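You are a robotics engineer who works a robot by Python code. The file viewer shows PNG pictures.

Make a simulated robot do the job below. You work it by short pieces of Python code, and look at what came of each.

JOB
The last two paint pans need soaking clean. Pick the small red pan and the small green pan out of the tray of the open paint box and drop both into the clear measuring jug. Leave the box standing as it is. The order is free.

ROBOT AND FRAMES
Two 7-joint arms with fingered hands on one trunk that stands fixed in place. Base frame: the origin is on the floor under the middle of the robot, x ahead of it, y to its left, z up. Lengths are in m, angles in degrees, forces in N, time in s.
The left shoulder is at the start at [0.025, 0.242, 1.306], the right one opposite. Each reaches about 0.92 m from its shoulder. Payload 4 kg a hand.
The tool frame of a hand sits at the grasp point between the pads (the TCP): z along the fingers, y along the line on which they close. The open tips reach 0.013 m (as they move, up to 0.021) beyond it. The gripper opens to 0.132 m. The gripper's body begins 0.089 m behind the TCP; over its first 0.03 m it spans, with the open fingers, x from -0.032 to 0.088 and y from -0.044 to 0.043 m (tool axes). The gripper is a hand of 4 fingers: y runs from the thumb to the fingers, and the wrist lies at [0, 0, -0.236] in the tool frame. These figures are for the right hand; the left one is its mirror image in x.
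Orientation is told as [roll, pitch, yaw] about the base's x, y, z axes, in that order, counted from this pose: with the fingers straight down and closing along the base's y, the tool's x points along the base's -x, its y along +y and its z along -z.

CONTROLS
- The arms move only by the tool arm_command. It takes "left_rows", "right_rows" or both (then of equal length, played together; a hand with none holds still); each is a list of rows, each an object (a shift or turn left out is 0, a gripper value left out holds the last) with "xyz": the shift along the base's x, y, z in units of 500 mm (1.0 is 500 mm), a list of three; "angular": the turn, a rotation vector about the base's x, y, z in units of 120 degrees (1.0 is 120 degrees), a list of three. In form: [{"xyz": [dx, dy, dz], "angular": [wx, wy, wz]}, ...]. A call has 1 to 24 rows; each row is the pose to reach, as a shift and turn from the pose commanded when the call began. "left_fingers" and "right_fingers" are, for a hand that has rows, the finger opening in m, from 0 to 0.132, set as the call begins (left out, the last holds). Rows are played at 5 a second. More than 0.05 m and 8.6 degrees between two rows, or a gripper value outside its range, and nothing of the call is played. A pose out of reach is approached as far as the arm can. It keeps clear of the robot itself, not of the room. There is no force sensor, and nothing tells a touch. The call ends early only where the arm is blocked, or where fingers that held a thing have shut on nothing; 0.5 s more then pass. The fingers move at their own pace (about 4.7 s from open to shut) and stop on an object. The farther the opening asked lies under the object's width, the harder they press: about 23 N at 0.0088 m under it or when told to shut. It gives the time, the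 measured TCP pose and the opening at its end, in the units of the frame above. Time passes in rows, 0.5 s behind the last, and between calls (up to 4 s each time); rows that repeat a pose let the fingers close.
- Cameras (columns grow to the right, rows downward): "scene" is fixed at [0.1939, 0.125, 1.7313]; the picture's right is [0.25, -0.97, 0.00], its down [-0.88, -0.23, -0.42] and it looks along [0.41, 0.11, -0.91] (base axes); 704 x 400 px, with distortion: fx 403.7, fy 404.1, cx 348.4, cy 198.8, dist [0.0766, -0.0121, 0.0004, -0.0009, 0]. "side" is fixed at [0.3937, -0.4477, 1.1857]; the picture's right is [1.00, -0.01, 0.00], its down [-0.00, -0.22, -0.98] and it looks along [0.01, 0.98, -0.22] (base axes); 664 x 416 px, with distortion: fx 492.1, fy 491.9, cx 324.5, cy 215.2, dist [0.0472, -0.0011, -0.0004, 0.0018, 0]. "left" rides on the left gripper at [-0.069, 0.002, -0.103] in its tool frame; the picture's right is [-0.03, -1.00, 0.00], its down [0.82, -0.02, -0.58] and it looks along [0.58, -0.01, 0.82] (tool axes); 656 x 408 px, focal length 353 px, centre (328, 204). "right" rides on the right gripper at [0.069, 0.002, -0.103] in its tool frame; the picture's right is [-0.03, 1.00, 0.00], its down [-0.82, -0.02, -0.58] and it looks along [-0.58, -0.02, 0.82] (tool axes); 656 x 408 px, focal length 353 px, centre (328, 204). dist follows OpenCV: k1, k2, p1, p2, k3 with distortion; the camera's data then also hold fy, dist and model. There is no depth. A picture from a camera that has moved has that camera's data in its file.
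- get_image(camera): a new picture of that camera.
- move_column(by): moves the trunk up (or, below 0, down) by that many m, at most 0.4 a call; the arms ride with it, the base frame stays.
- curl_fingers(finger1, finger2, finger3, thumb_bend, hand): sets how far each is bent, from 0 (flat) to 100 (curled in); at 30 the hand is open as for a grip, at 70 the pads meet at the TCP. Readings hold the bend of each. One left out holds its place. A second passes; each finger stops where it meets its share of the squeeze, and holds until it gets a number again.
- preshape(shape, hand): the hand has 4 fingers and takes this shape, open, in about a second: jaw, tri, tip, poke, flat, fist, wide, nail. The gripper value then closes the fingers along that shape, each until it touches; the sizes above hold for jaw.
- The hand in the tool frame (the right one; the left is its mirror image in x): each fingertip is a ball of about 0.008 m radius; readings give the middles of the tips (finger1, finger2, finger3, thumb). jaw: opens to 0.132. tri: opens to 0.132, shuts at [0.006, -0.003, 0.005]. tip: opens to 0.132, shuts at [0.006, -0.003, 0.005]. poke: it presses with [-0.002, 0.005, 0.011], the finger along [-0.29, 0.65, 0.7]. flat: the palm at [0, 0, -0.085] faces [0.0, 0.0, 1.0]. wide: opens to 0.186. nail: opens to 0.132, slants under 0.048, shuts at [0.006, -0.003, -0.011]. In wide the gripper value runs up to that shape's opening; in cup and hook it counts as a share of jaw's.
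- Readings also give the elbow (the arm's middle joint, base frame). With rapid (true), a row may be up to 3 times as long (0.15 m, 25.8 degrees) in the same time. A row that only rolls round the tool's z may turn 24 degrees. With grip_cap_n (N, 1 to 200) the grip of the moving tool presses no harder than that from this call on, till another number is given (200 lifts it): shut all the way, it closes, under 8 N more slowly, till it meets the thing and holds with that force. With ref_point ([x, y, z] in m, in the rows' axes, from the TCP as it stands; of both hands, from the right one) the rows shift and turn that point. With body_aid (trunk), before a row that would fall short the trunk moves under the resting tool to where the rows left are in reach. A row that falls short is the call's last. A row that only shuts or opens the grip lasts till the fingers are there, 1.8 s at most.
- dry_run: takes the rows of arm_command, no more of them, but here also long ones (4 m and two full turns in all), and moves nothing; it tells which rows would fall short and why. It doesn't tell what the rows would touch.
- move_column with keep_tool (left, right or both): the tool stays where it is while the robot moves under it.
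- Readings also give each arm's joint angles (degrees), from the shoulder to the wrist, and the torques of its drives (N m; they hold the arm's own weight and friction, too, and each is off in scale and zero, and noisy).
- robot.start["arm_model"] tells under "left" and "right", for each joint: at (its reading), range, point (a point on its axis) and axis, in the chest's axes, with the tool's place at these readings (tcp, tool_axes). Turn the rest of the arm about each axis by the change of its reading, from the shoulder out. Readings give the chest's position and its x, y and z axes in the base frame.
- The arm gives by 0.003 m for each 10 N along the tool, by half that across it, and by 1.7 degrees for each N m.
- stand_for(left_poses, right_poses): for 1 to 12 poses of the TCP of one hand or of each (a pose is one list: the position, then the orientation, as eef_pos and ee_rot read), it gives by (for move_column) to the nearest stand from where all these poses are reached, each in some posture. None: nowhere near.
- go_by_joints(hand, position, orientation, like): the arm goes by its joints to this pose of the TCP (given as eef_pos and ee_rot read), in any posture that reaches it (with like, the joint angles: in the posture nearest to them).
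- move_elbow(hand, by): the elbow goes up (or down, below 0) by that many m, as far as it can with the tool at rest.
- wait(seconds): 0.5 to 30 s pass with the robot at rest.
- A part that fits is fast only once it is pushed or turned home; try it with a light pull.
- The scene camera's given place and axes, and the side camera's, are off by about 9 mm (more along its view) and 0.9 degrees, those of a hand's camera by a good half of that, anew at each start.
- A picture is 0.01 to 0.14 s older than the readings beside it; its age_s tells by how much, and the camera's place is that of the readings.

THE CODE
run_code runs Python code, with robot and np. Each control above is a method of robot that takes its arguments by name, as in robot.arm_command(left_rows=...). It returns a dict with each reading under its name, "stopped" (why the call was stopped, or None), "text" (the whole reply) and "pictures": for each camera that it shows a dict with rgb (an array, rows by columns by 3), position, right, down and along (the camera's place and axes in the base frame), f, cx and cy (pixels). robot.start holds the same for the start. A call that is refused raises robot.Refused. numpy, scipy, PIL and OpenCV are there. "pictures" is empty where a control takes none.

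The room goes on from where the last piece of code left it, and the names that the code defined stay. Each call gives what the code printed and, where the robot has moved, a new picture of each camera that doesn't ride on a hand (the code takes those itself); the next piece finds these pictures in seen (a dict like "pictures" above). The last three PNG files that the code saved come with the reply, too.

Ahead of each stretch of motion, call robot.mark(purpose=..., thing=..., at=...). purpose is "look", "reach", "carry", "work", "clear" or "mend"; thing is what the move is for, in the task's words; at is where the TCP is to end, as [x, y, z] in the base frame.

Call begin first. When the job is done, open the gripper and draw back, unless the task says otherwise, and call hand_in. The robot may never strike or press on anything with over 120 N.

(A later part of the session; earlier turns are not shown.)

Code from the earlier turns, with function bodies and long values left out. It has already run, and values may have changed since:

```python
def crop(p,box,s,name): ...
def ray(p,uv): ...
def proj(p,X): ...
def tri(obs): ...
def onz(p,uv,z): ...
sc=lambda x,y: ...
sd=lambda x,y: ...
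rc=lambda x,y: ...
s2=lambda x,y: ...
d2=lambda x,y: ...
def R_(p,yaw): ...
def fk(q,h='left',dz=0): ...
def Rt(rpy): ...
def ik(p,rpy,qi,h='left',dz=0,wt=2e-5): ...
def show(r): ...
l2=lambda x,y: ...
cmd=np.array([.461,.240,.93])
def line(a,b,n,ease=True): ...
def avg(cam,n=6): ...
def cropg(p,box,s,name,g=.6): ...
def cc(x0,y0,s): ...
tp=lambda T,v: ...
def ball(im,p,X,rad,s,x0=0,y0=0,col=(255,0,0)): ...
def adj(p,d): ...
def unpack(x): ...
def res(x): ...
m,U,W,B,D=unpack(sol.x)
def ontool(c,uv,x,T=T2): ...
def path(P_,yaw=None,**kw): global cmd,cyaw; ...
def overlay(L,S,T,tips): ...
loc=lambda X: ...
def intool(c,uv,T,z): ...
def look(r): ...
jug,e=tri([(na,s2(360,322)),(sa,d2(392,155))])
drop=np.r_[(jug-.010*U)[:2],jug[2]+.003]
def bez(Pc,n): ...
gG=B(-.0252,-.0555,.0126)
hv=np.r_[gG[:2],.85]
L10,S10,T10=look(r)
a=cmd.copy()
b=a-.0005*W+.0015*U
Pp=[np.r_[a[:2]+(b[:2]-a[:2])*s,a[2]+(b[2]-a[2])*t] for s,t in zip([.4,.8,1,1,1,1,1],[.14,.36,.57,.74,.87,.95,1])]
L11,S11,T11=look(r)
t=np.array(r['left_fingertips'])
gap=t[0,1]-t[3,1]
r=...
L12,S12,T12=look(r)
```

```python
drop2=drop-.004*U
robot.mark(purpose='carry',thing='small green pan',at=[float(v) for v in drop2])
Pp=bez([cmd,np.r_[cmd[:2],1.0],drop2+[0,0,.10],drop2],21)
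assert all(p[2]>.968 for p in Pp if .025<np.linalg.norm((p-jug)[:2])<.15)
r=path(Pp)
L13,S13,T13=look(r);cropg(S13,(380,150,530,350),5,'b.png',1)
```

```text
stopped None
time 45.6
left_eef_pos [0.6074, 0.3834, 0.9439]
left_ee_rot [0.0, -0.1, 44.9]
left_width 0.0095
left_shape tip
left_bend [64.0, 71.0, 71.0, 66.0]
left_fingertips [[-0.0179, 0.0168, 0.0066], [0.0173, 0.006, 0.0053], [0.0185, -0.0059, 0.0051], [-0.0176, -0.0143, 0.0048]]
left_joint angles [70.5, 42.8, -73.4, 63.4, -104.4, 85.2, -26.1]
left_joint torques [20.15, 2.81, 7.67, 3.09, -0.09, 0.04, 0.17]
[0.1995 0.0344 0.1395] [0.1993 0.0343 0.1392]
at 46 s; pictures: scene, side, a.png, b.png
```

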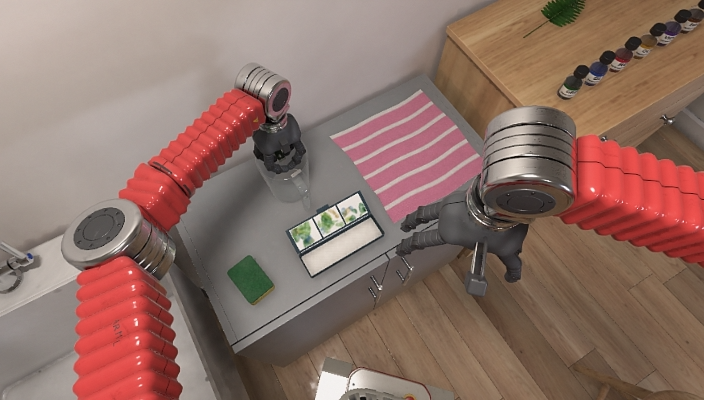

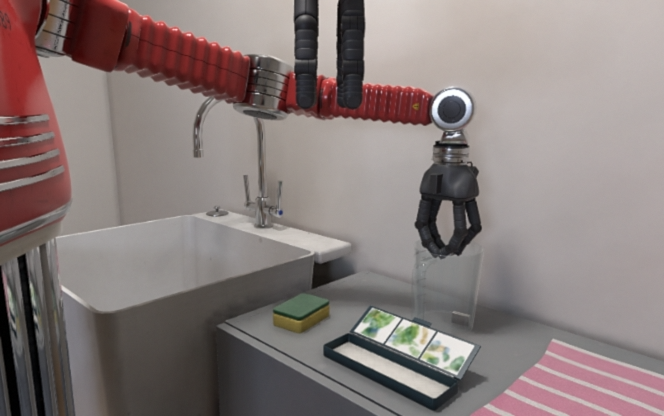

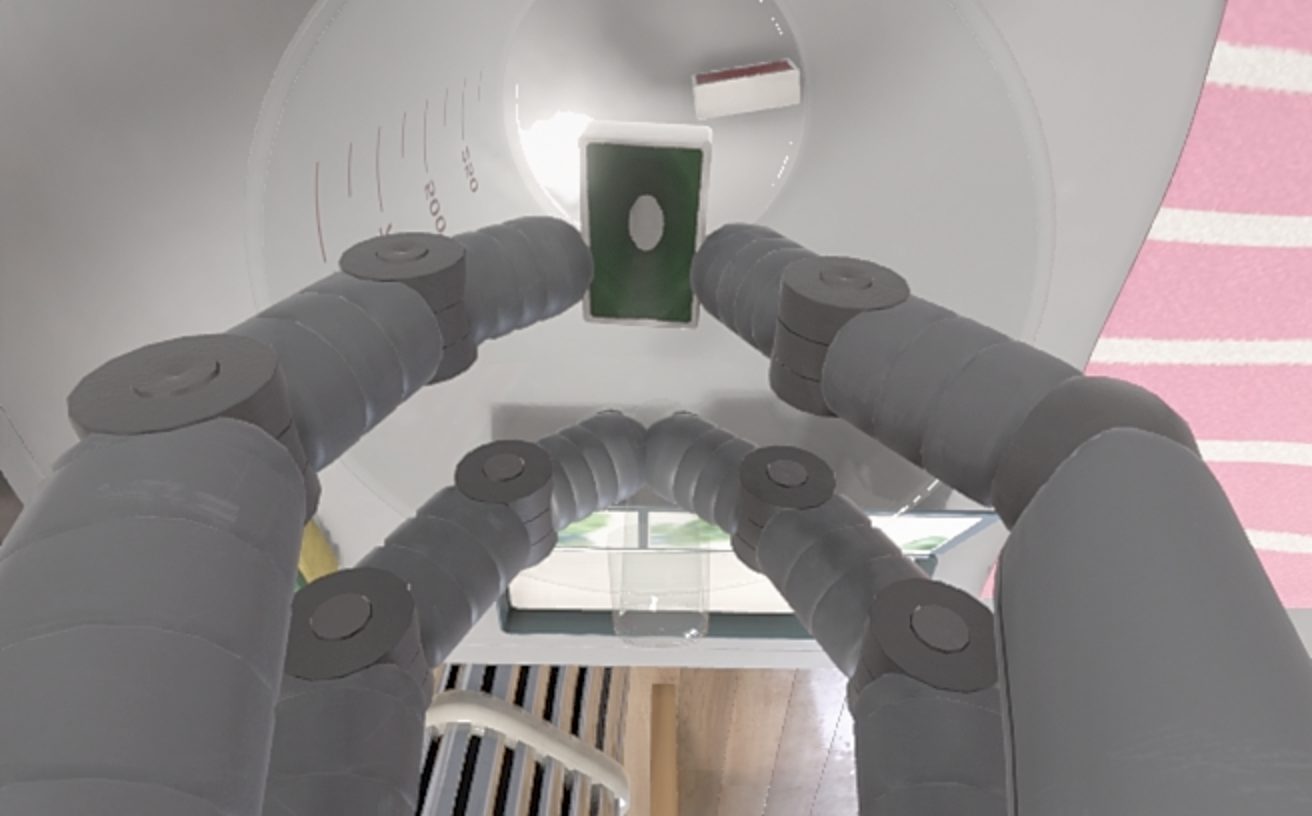

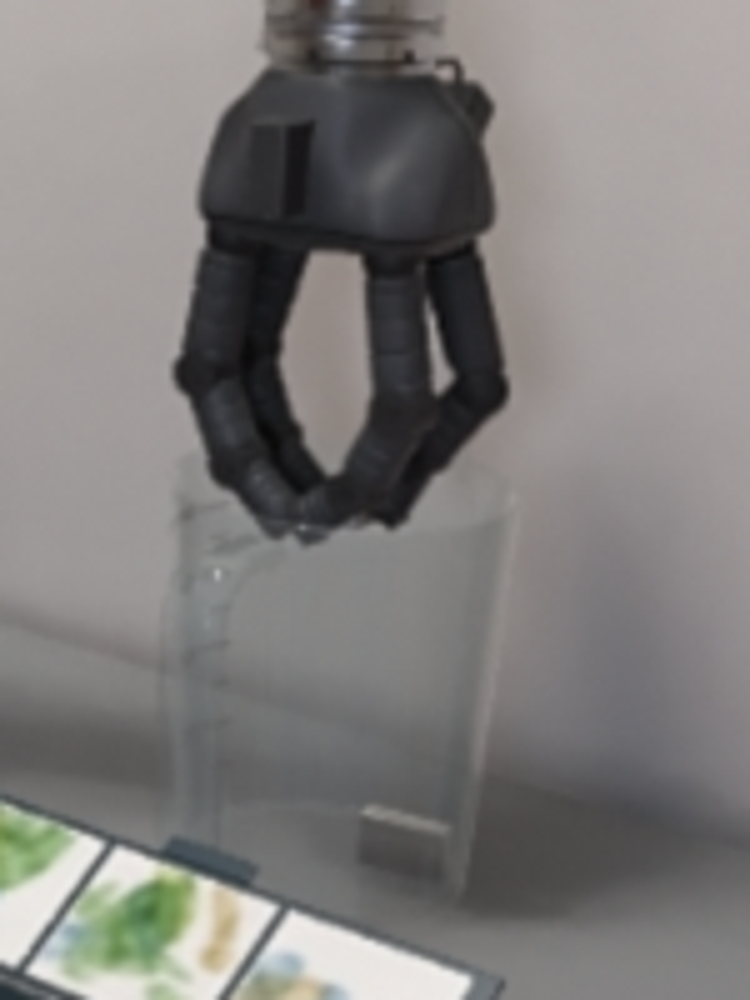

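```python
end=np.array([.47,.36,1.09])
robot.mark(purpose='clear',thing='small green pan',at=[float(v) for v in end])
r=path([cmd]*3,left_fingers=.027)
L14=avg('left',3);cropg(L14,(0,0,656,408),2,'a.png')
a=cmd.copy()
Pp=[a+[0,0,.016],a+[0,0,.034]]
Pc=np.array([Pp[-1],Pp[-1]+[0,0,.07],end+[.05,.01,-.01],end])
for s in np.arange(1,15)/14:
    t=.35*s+.65*np.sin(s*np.pi/2);Pp.append((1-t)**3*Pc[0]+3*(1-t)**2*t*Pc[1]+3*(1-t)*t**2*Pc[2]+t**3*Pc[3])
r=path(Pp,left_fingers=.132)
cropg(avg('scene',4),(240,120,400,290),6,'b.png',1);cropg(avg('side',4),(300,220,500,416),5,'c.png',1)
```

```text
stopped None
time 47.3
left_eef_pos [0.6071, 0.3837, 0.9441]
left_ee_rot [-0.1, -0.1, 44.9]
left_width 0.0282
left_shape tip
left_bend [62.0, 62.0, 62.0, 61.0]
left_fingertips [[-0.0184, 0.0224, 0.0046], [0.0177, 0.0208, 0.0047], [0.0174, -0.0212, 0.0057], [-0.0182, -0.0213, 0.0047]]
left_joint angles [70.5, 42.8, -73.4, 63.5, -104.4, 85.2, -26.0]
left_joint torques [20.53, 2.64, 8.04, 2.78, -0.08, -0.07, 0.16]
stopped None
time 50.8
left_eef_pos [0.4698, 0.3582, 1.0894]
left_ee_rot [-0.1, -0.2, 44.9]
left_width 0.1317
left_shape tip
left_bend [30.0, 30.0, 30.0, 30.0]
left_fingertips [[-0.0182, 0.074, 0.0056], [0.0175, 0.0741, 0.0047], [0.0177, -0.0739, 0.0054], [-0.0182, -0.0739, 0.0057]]
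left_joint angles [75.8, 63.3, -66.9, 105.9, -94.2, 100.7, -4.3]
left_joint torques [15.61, 1.67, 9.4, 1.91, -0.01, 0.03, 0.16]
at 51 s; pictures: scene, side, a.png, b.png, c.png
```

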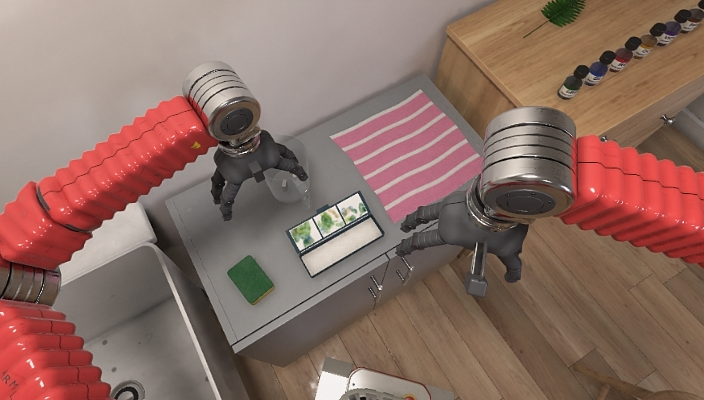

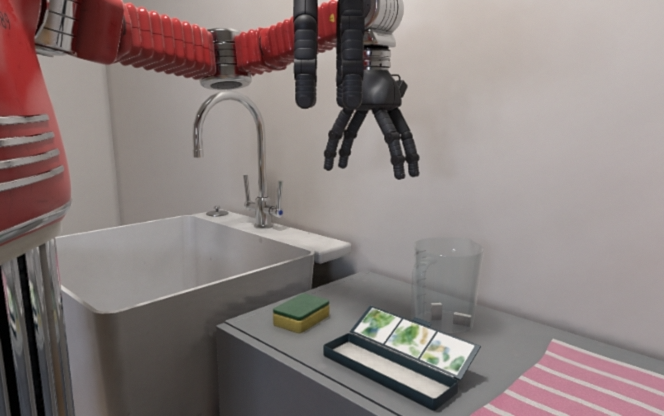

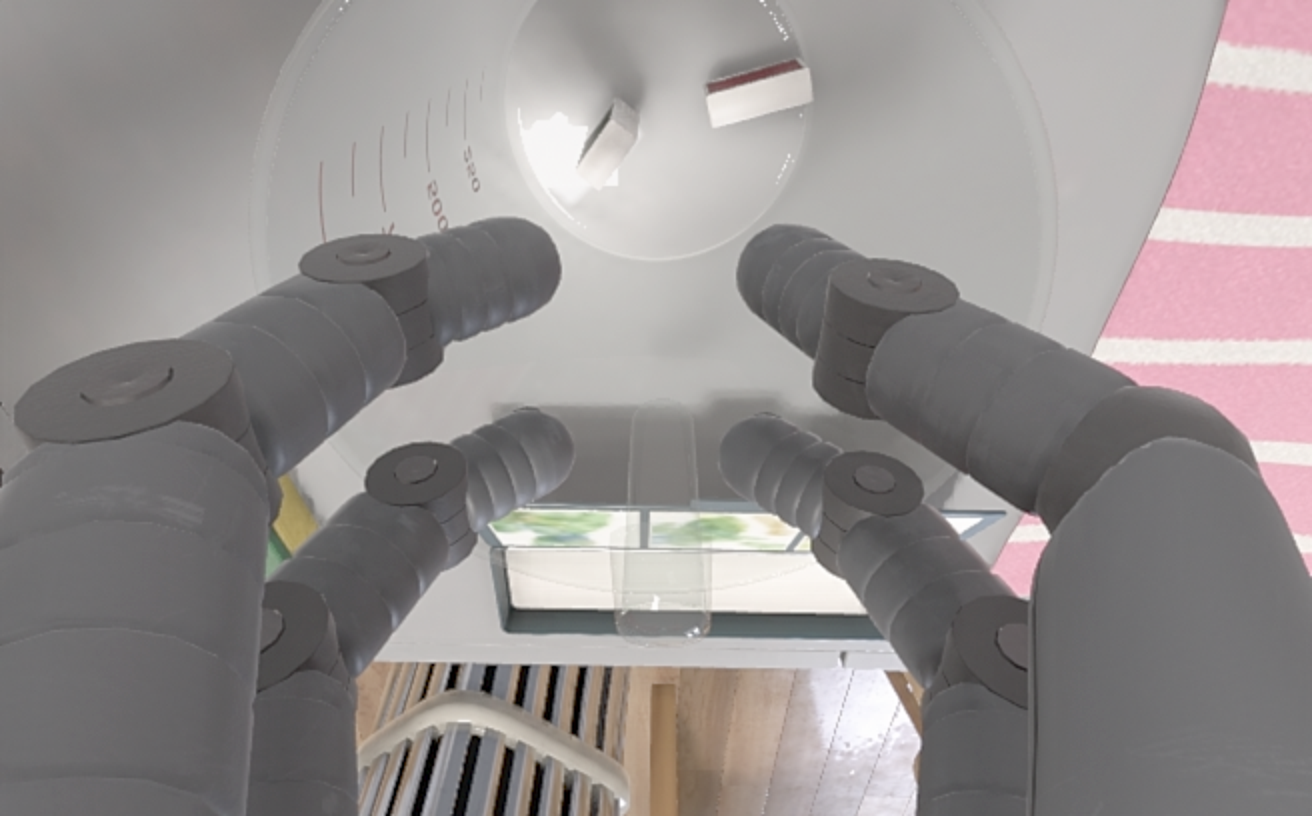

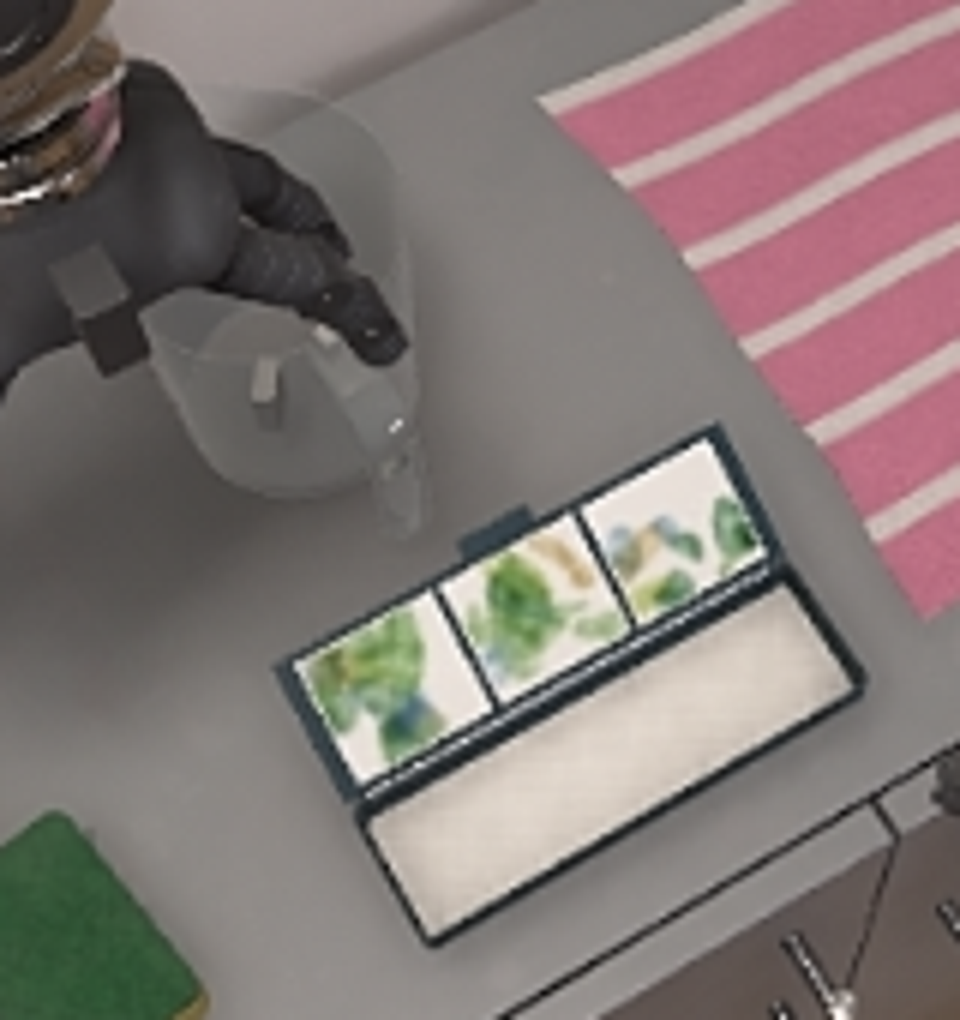

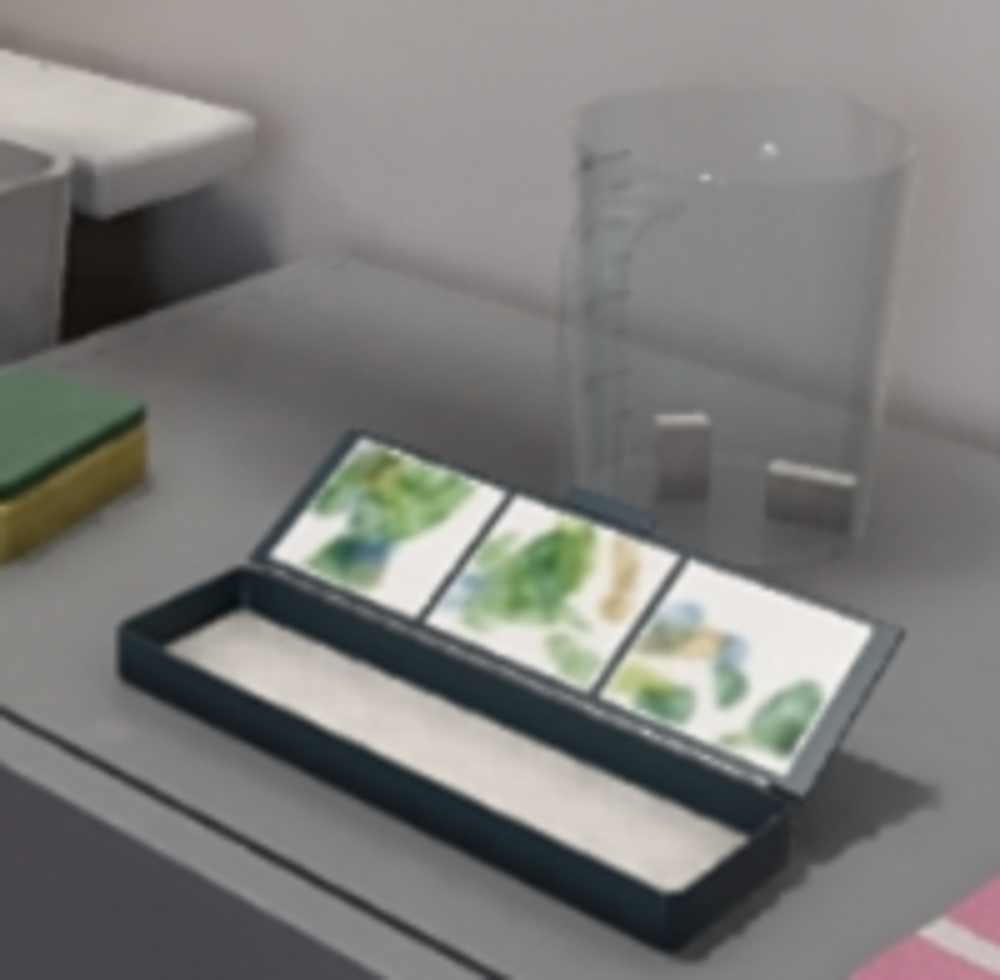

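Request:
hand_in()

```text
Handed in.
```

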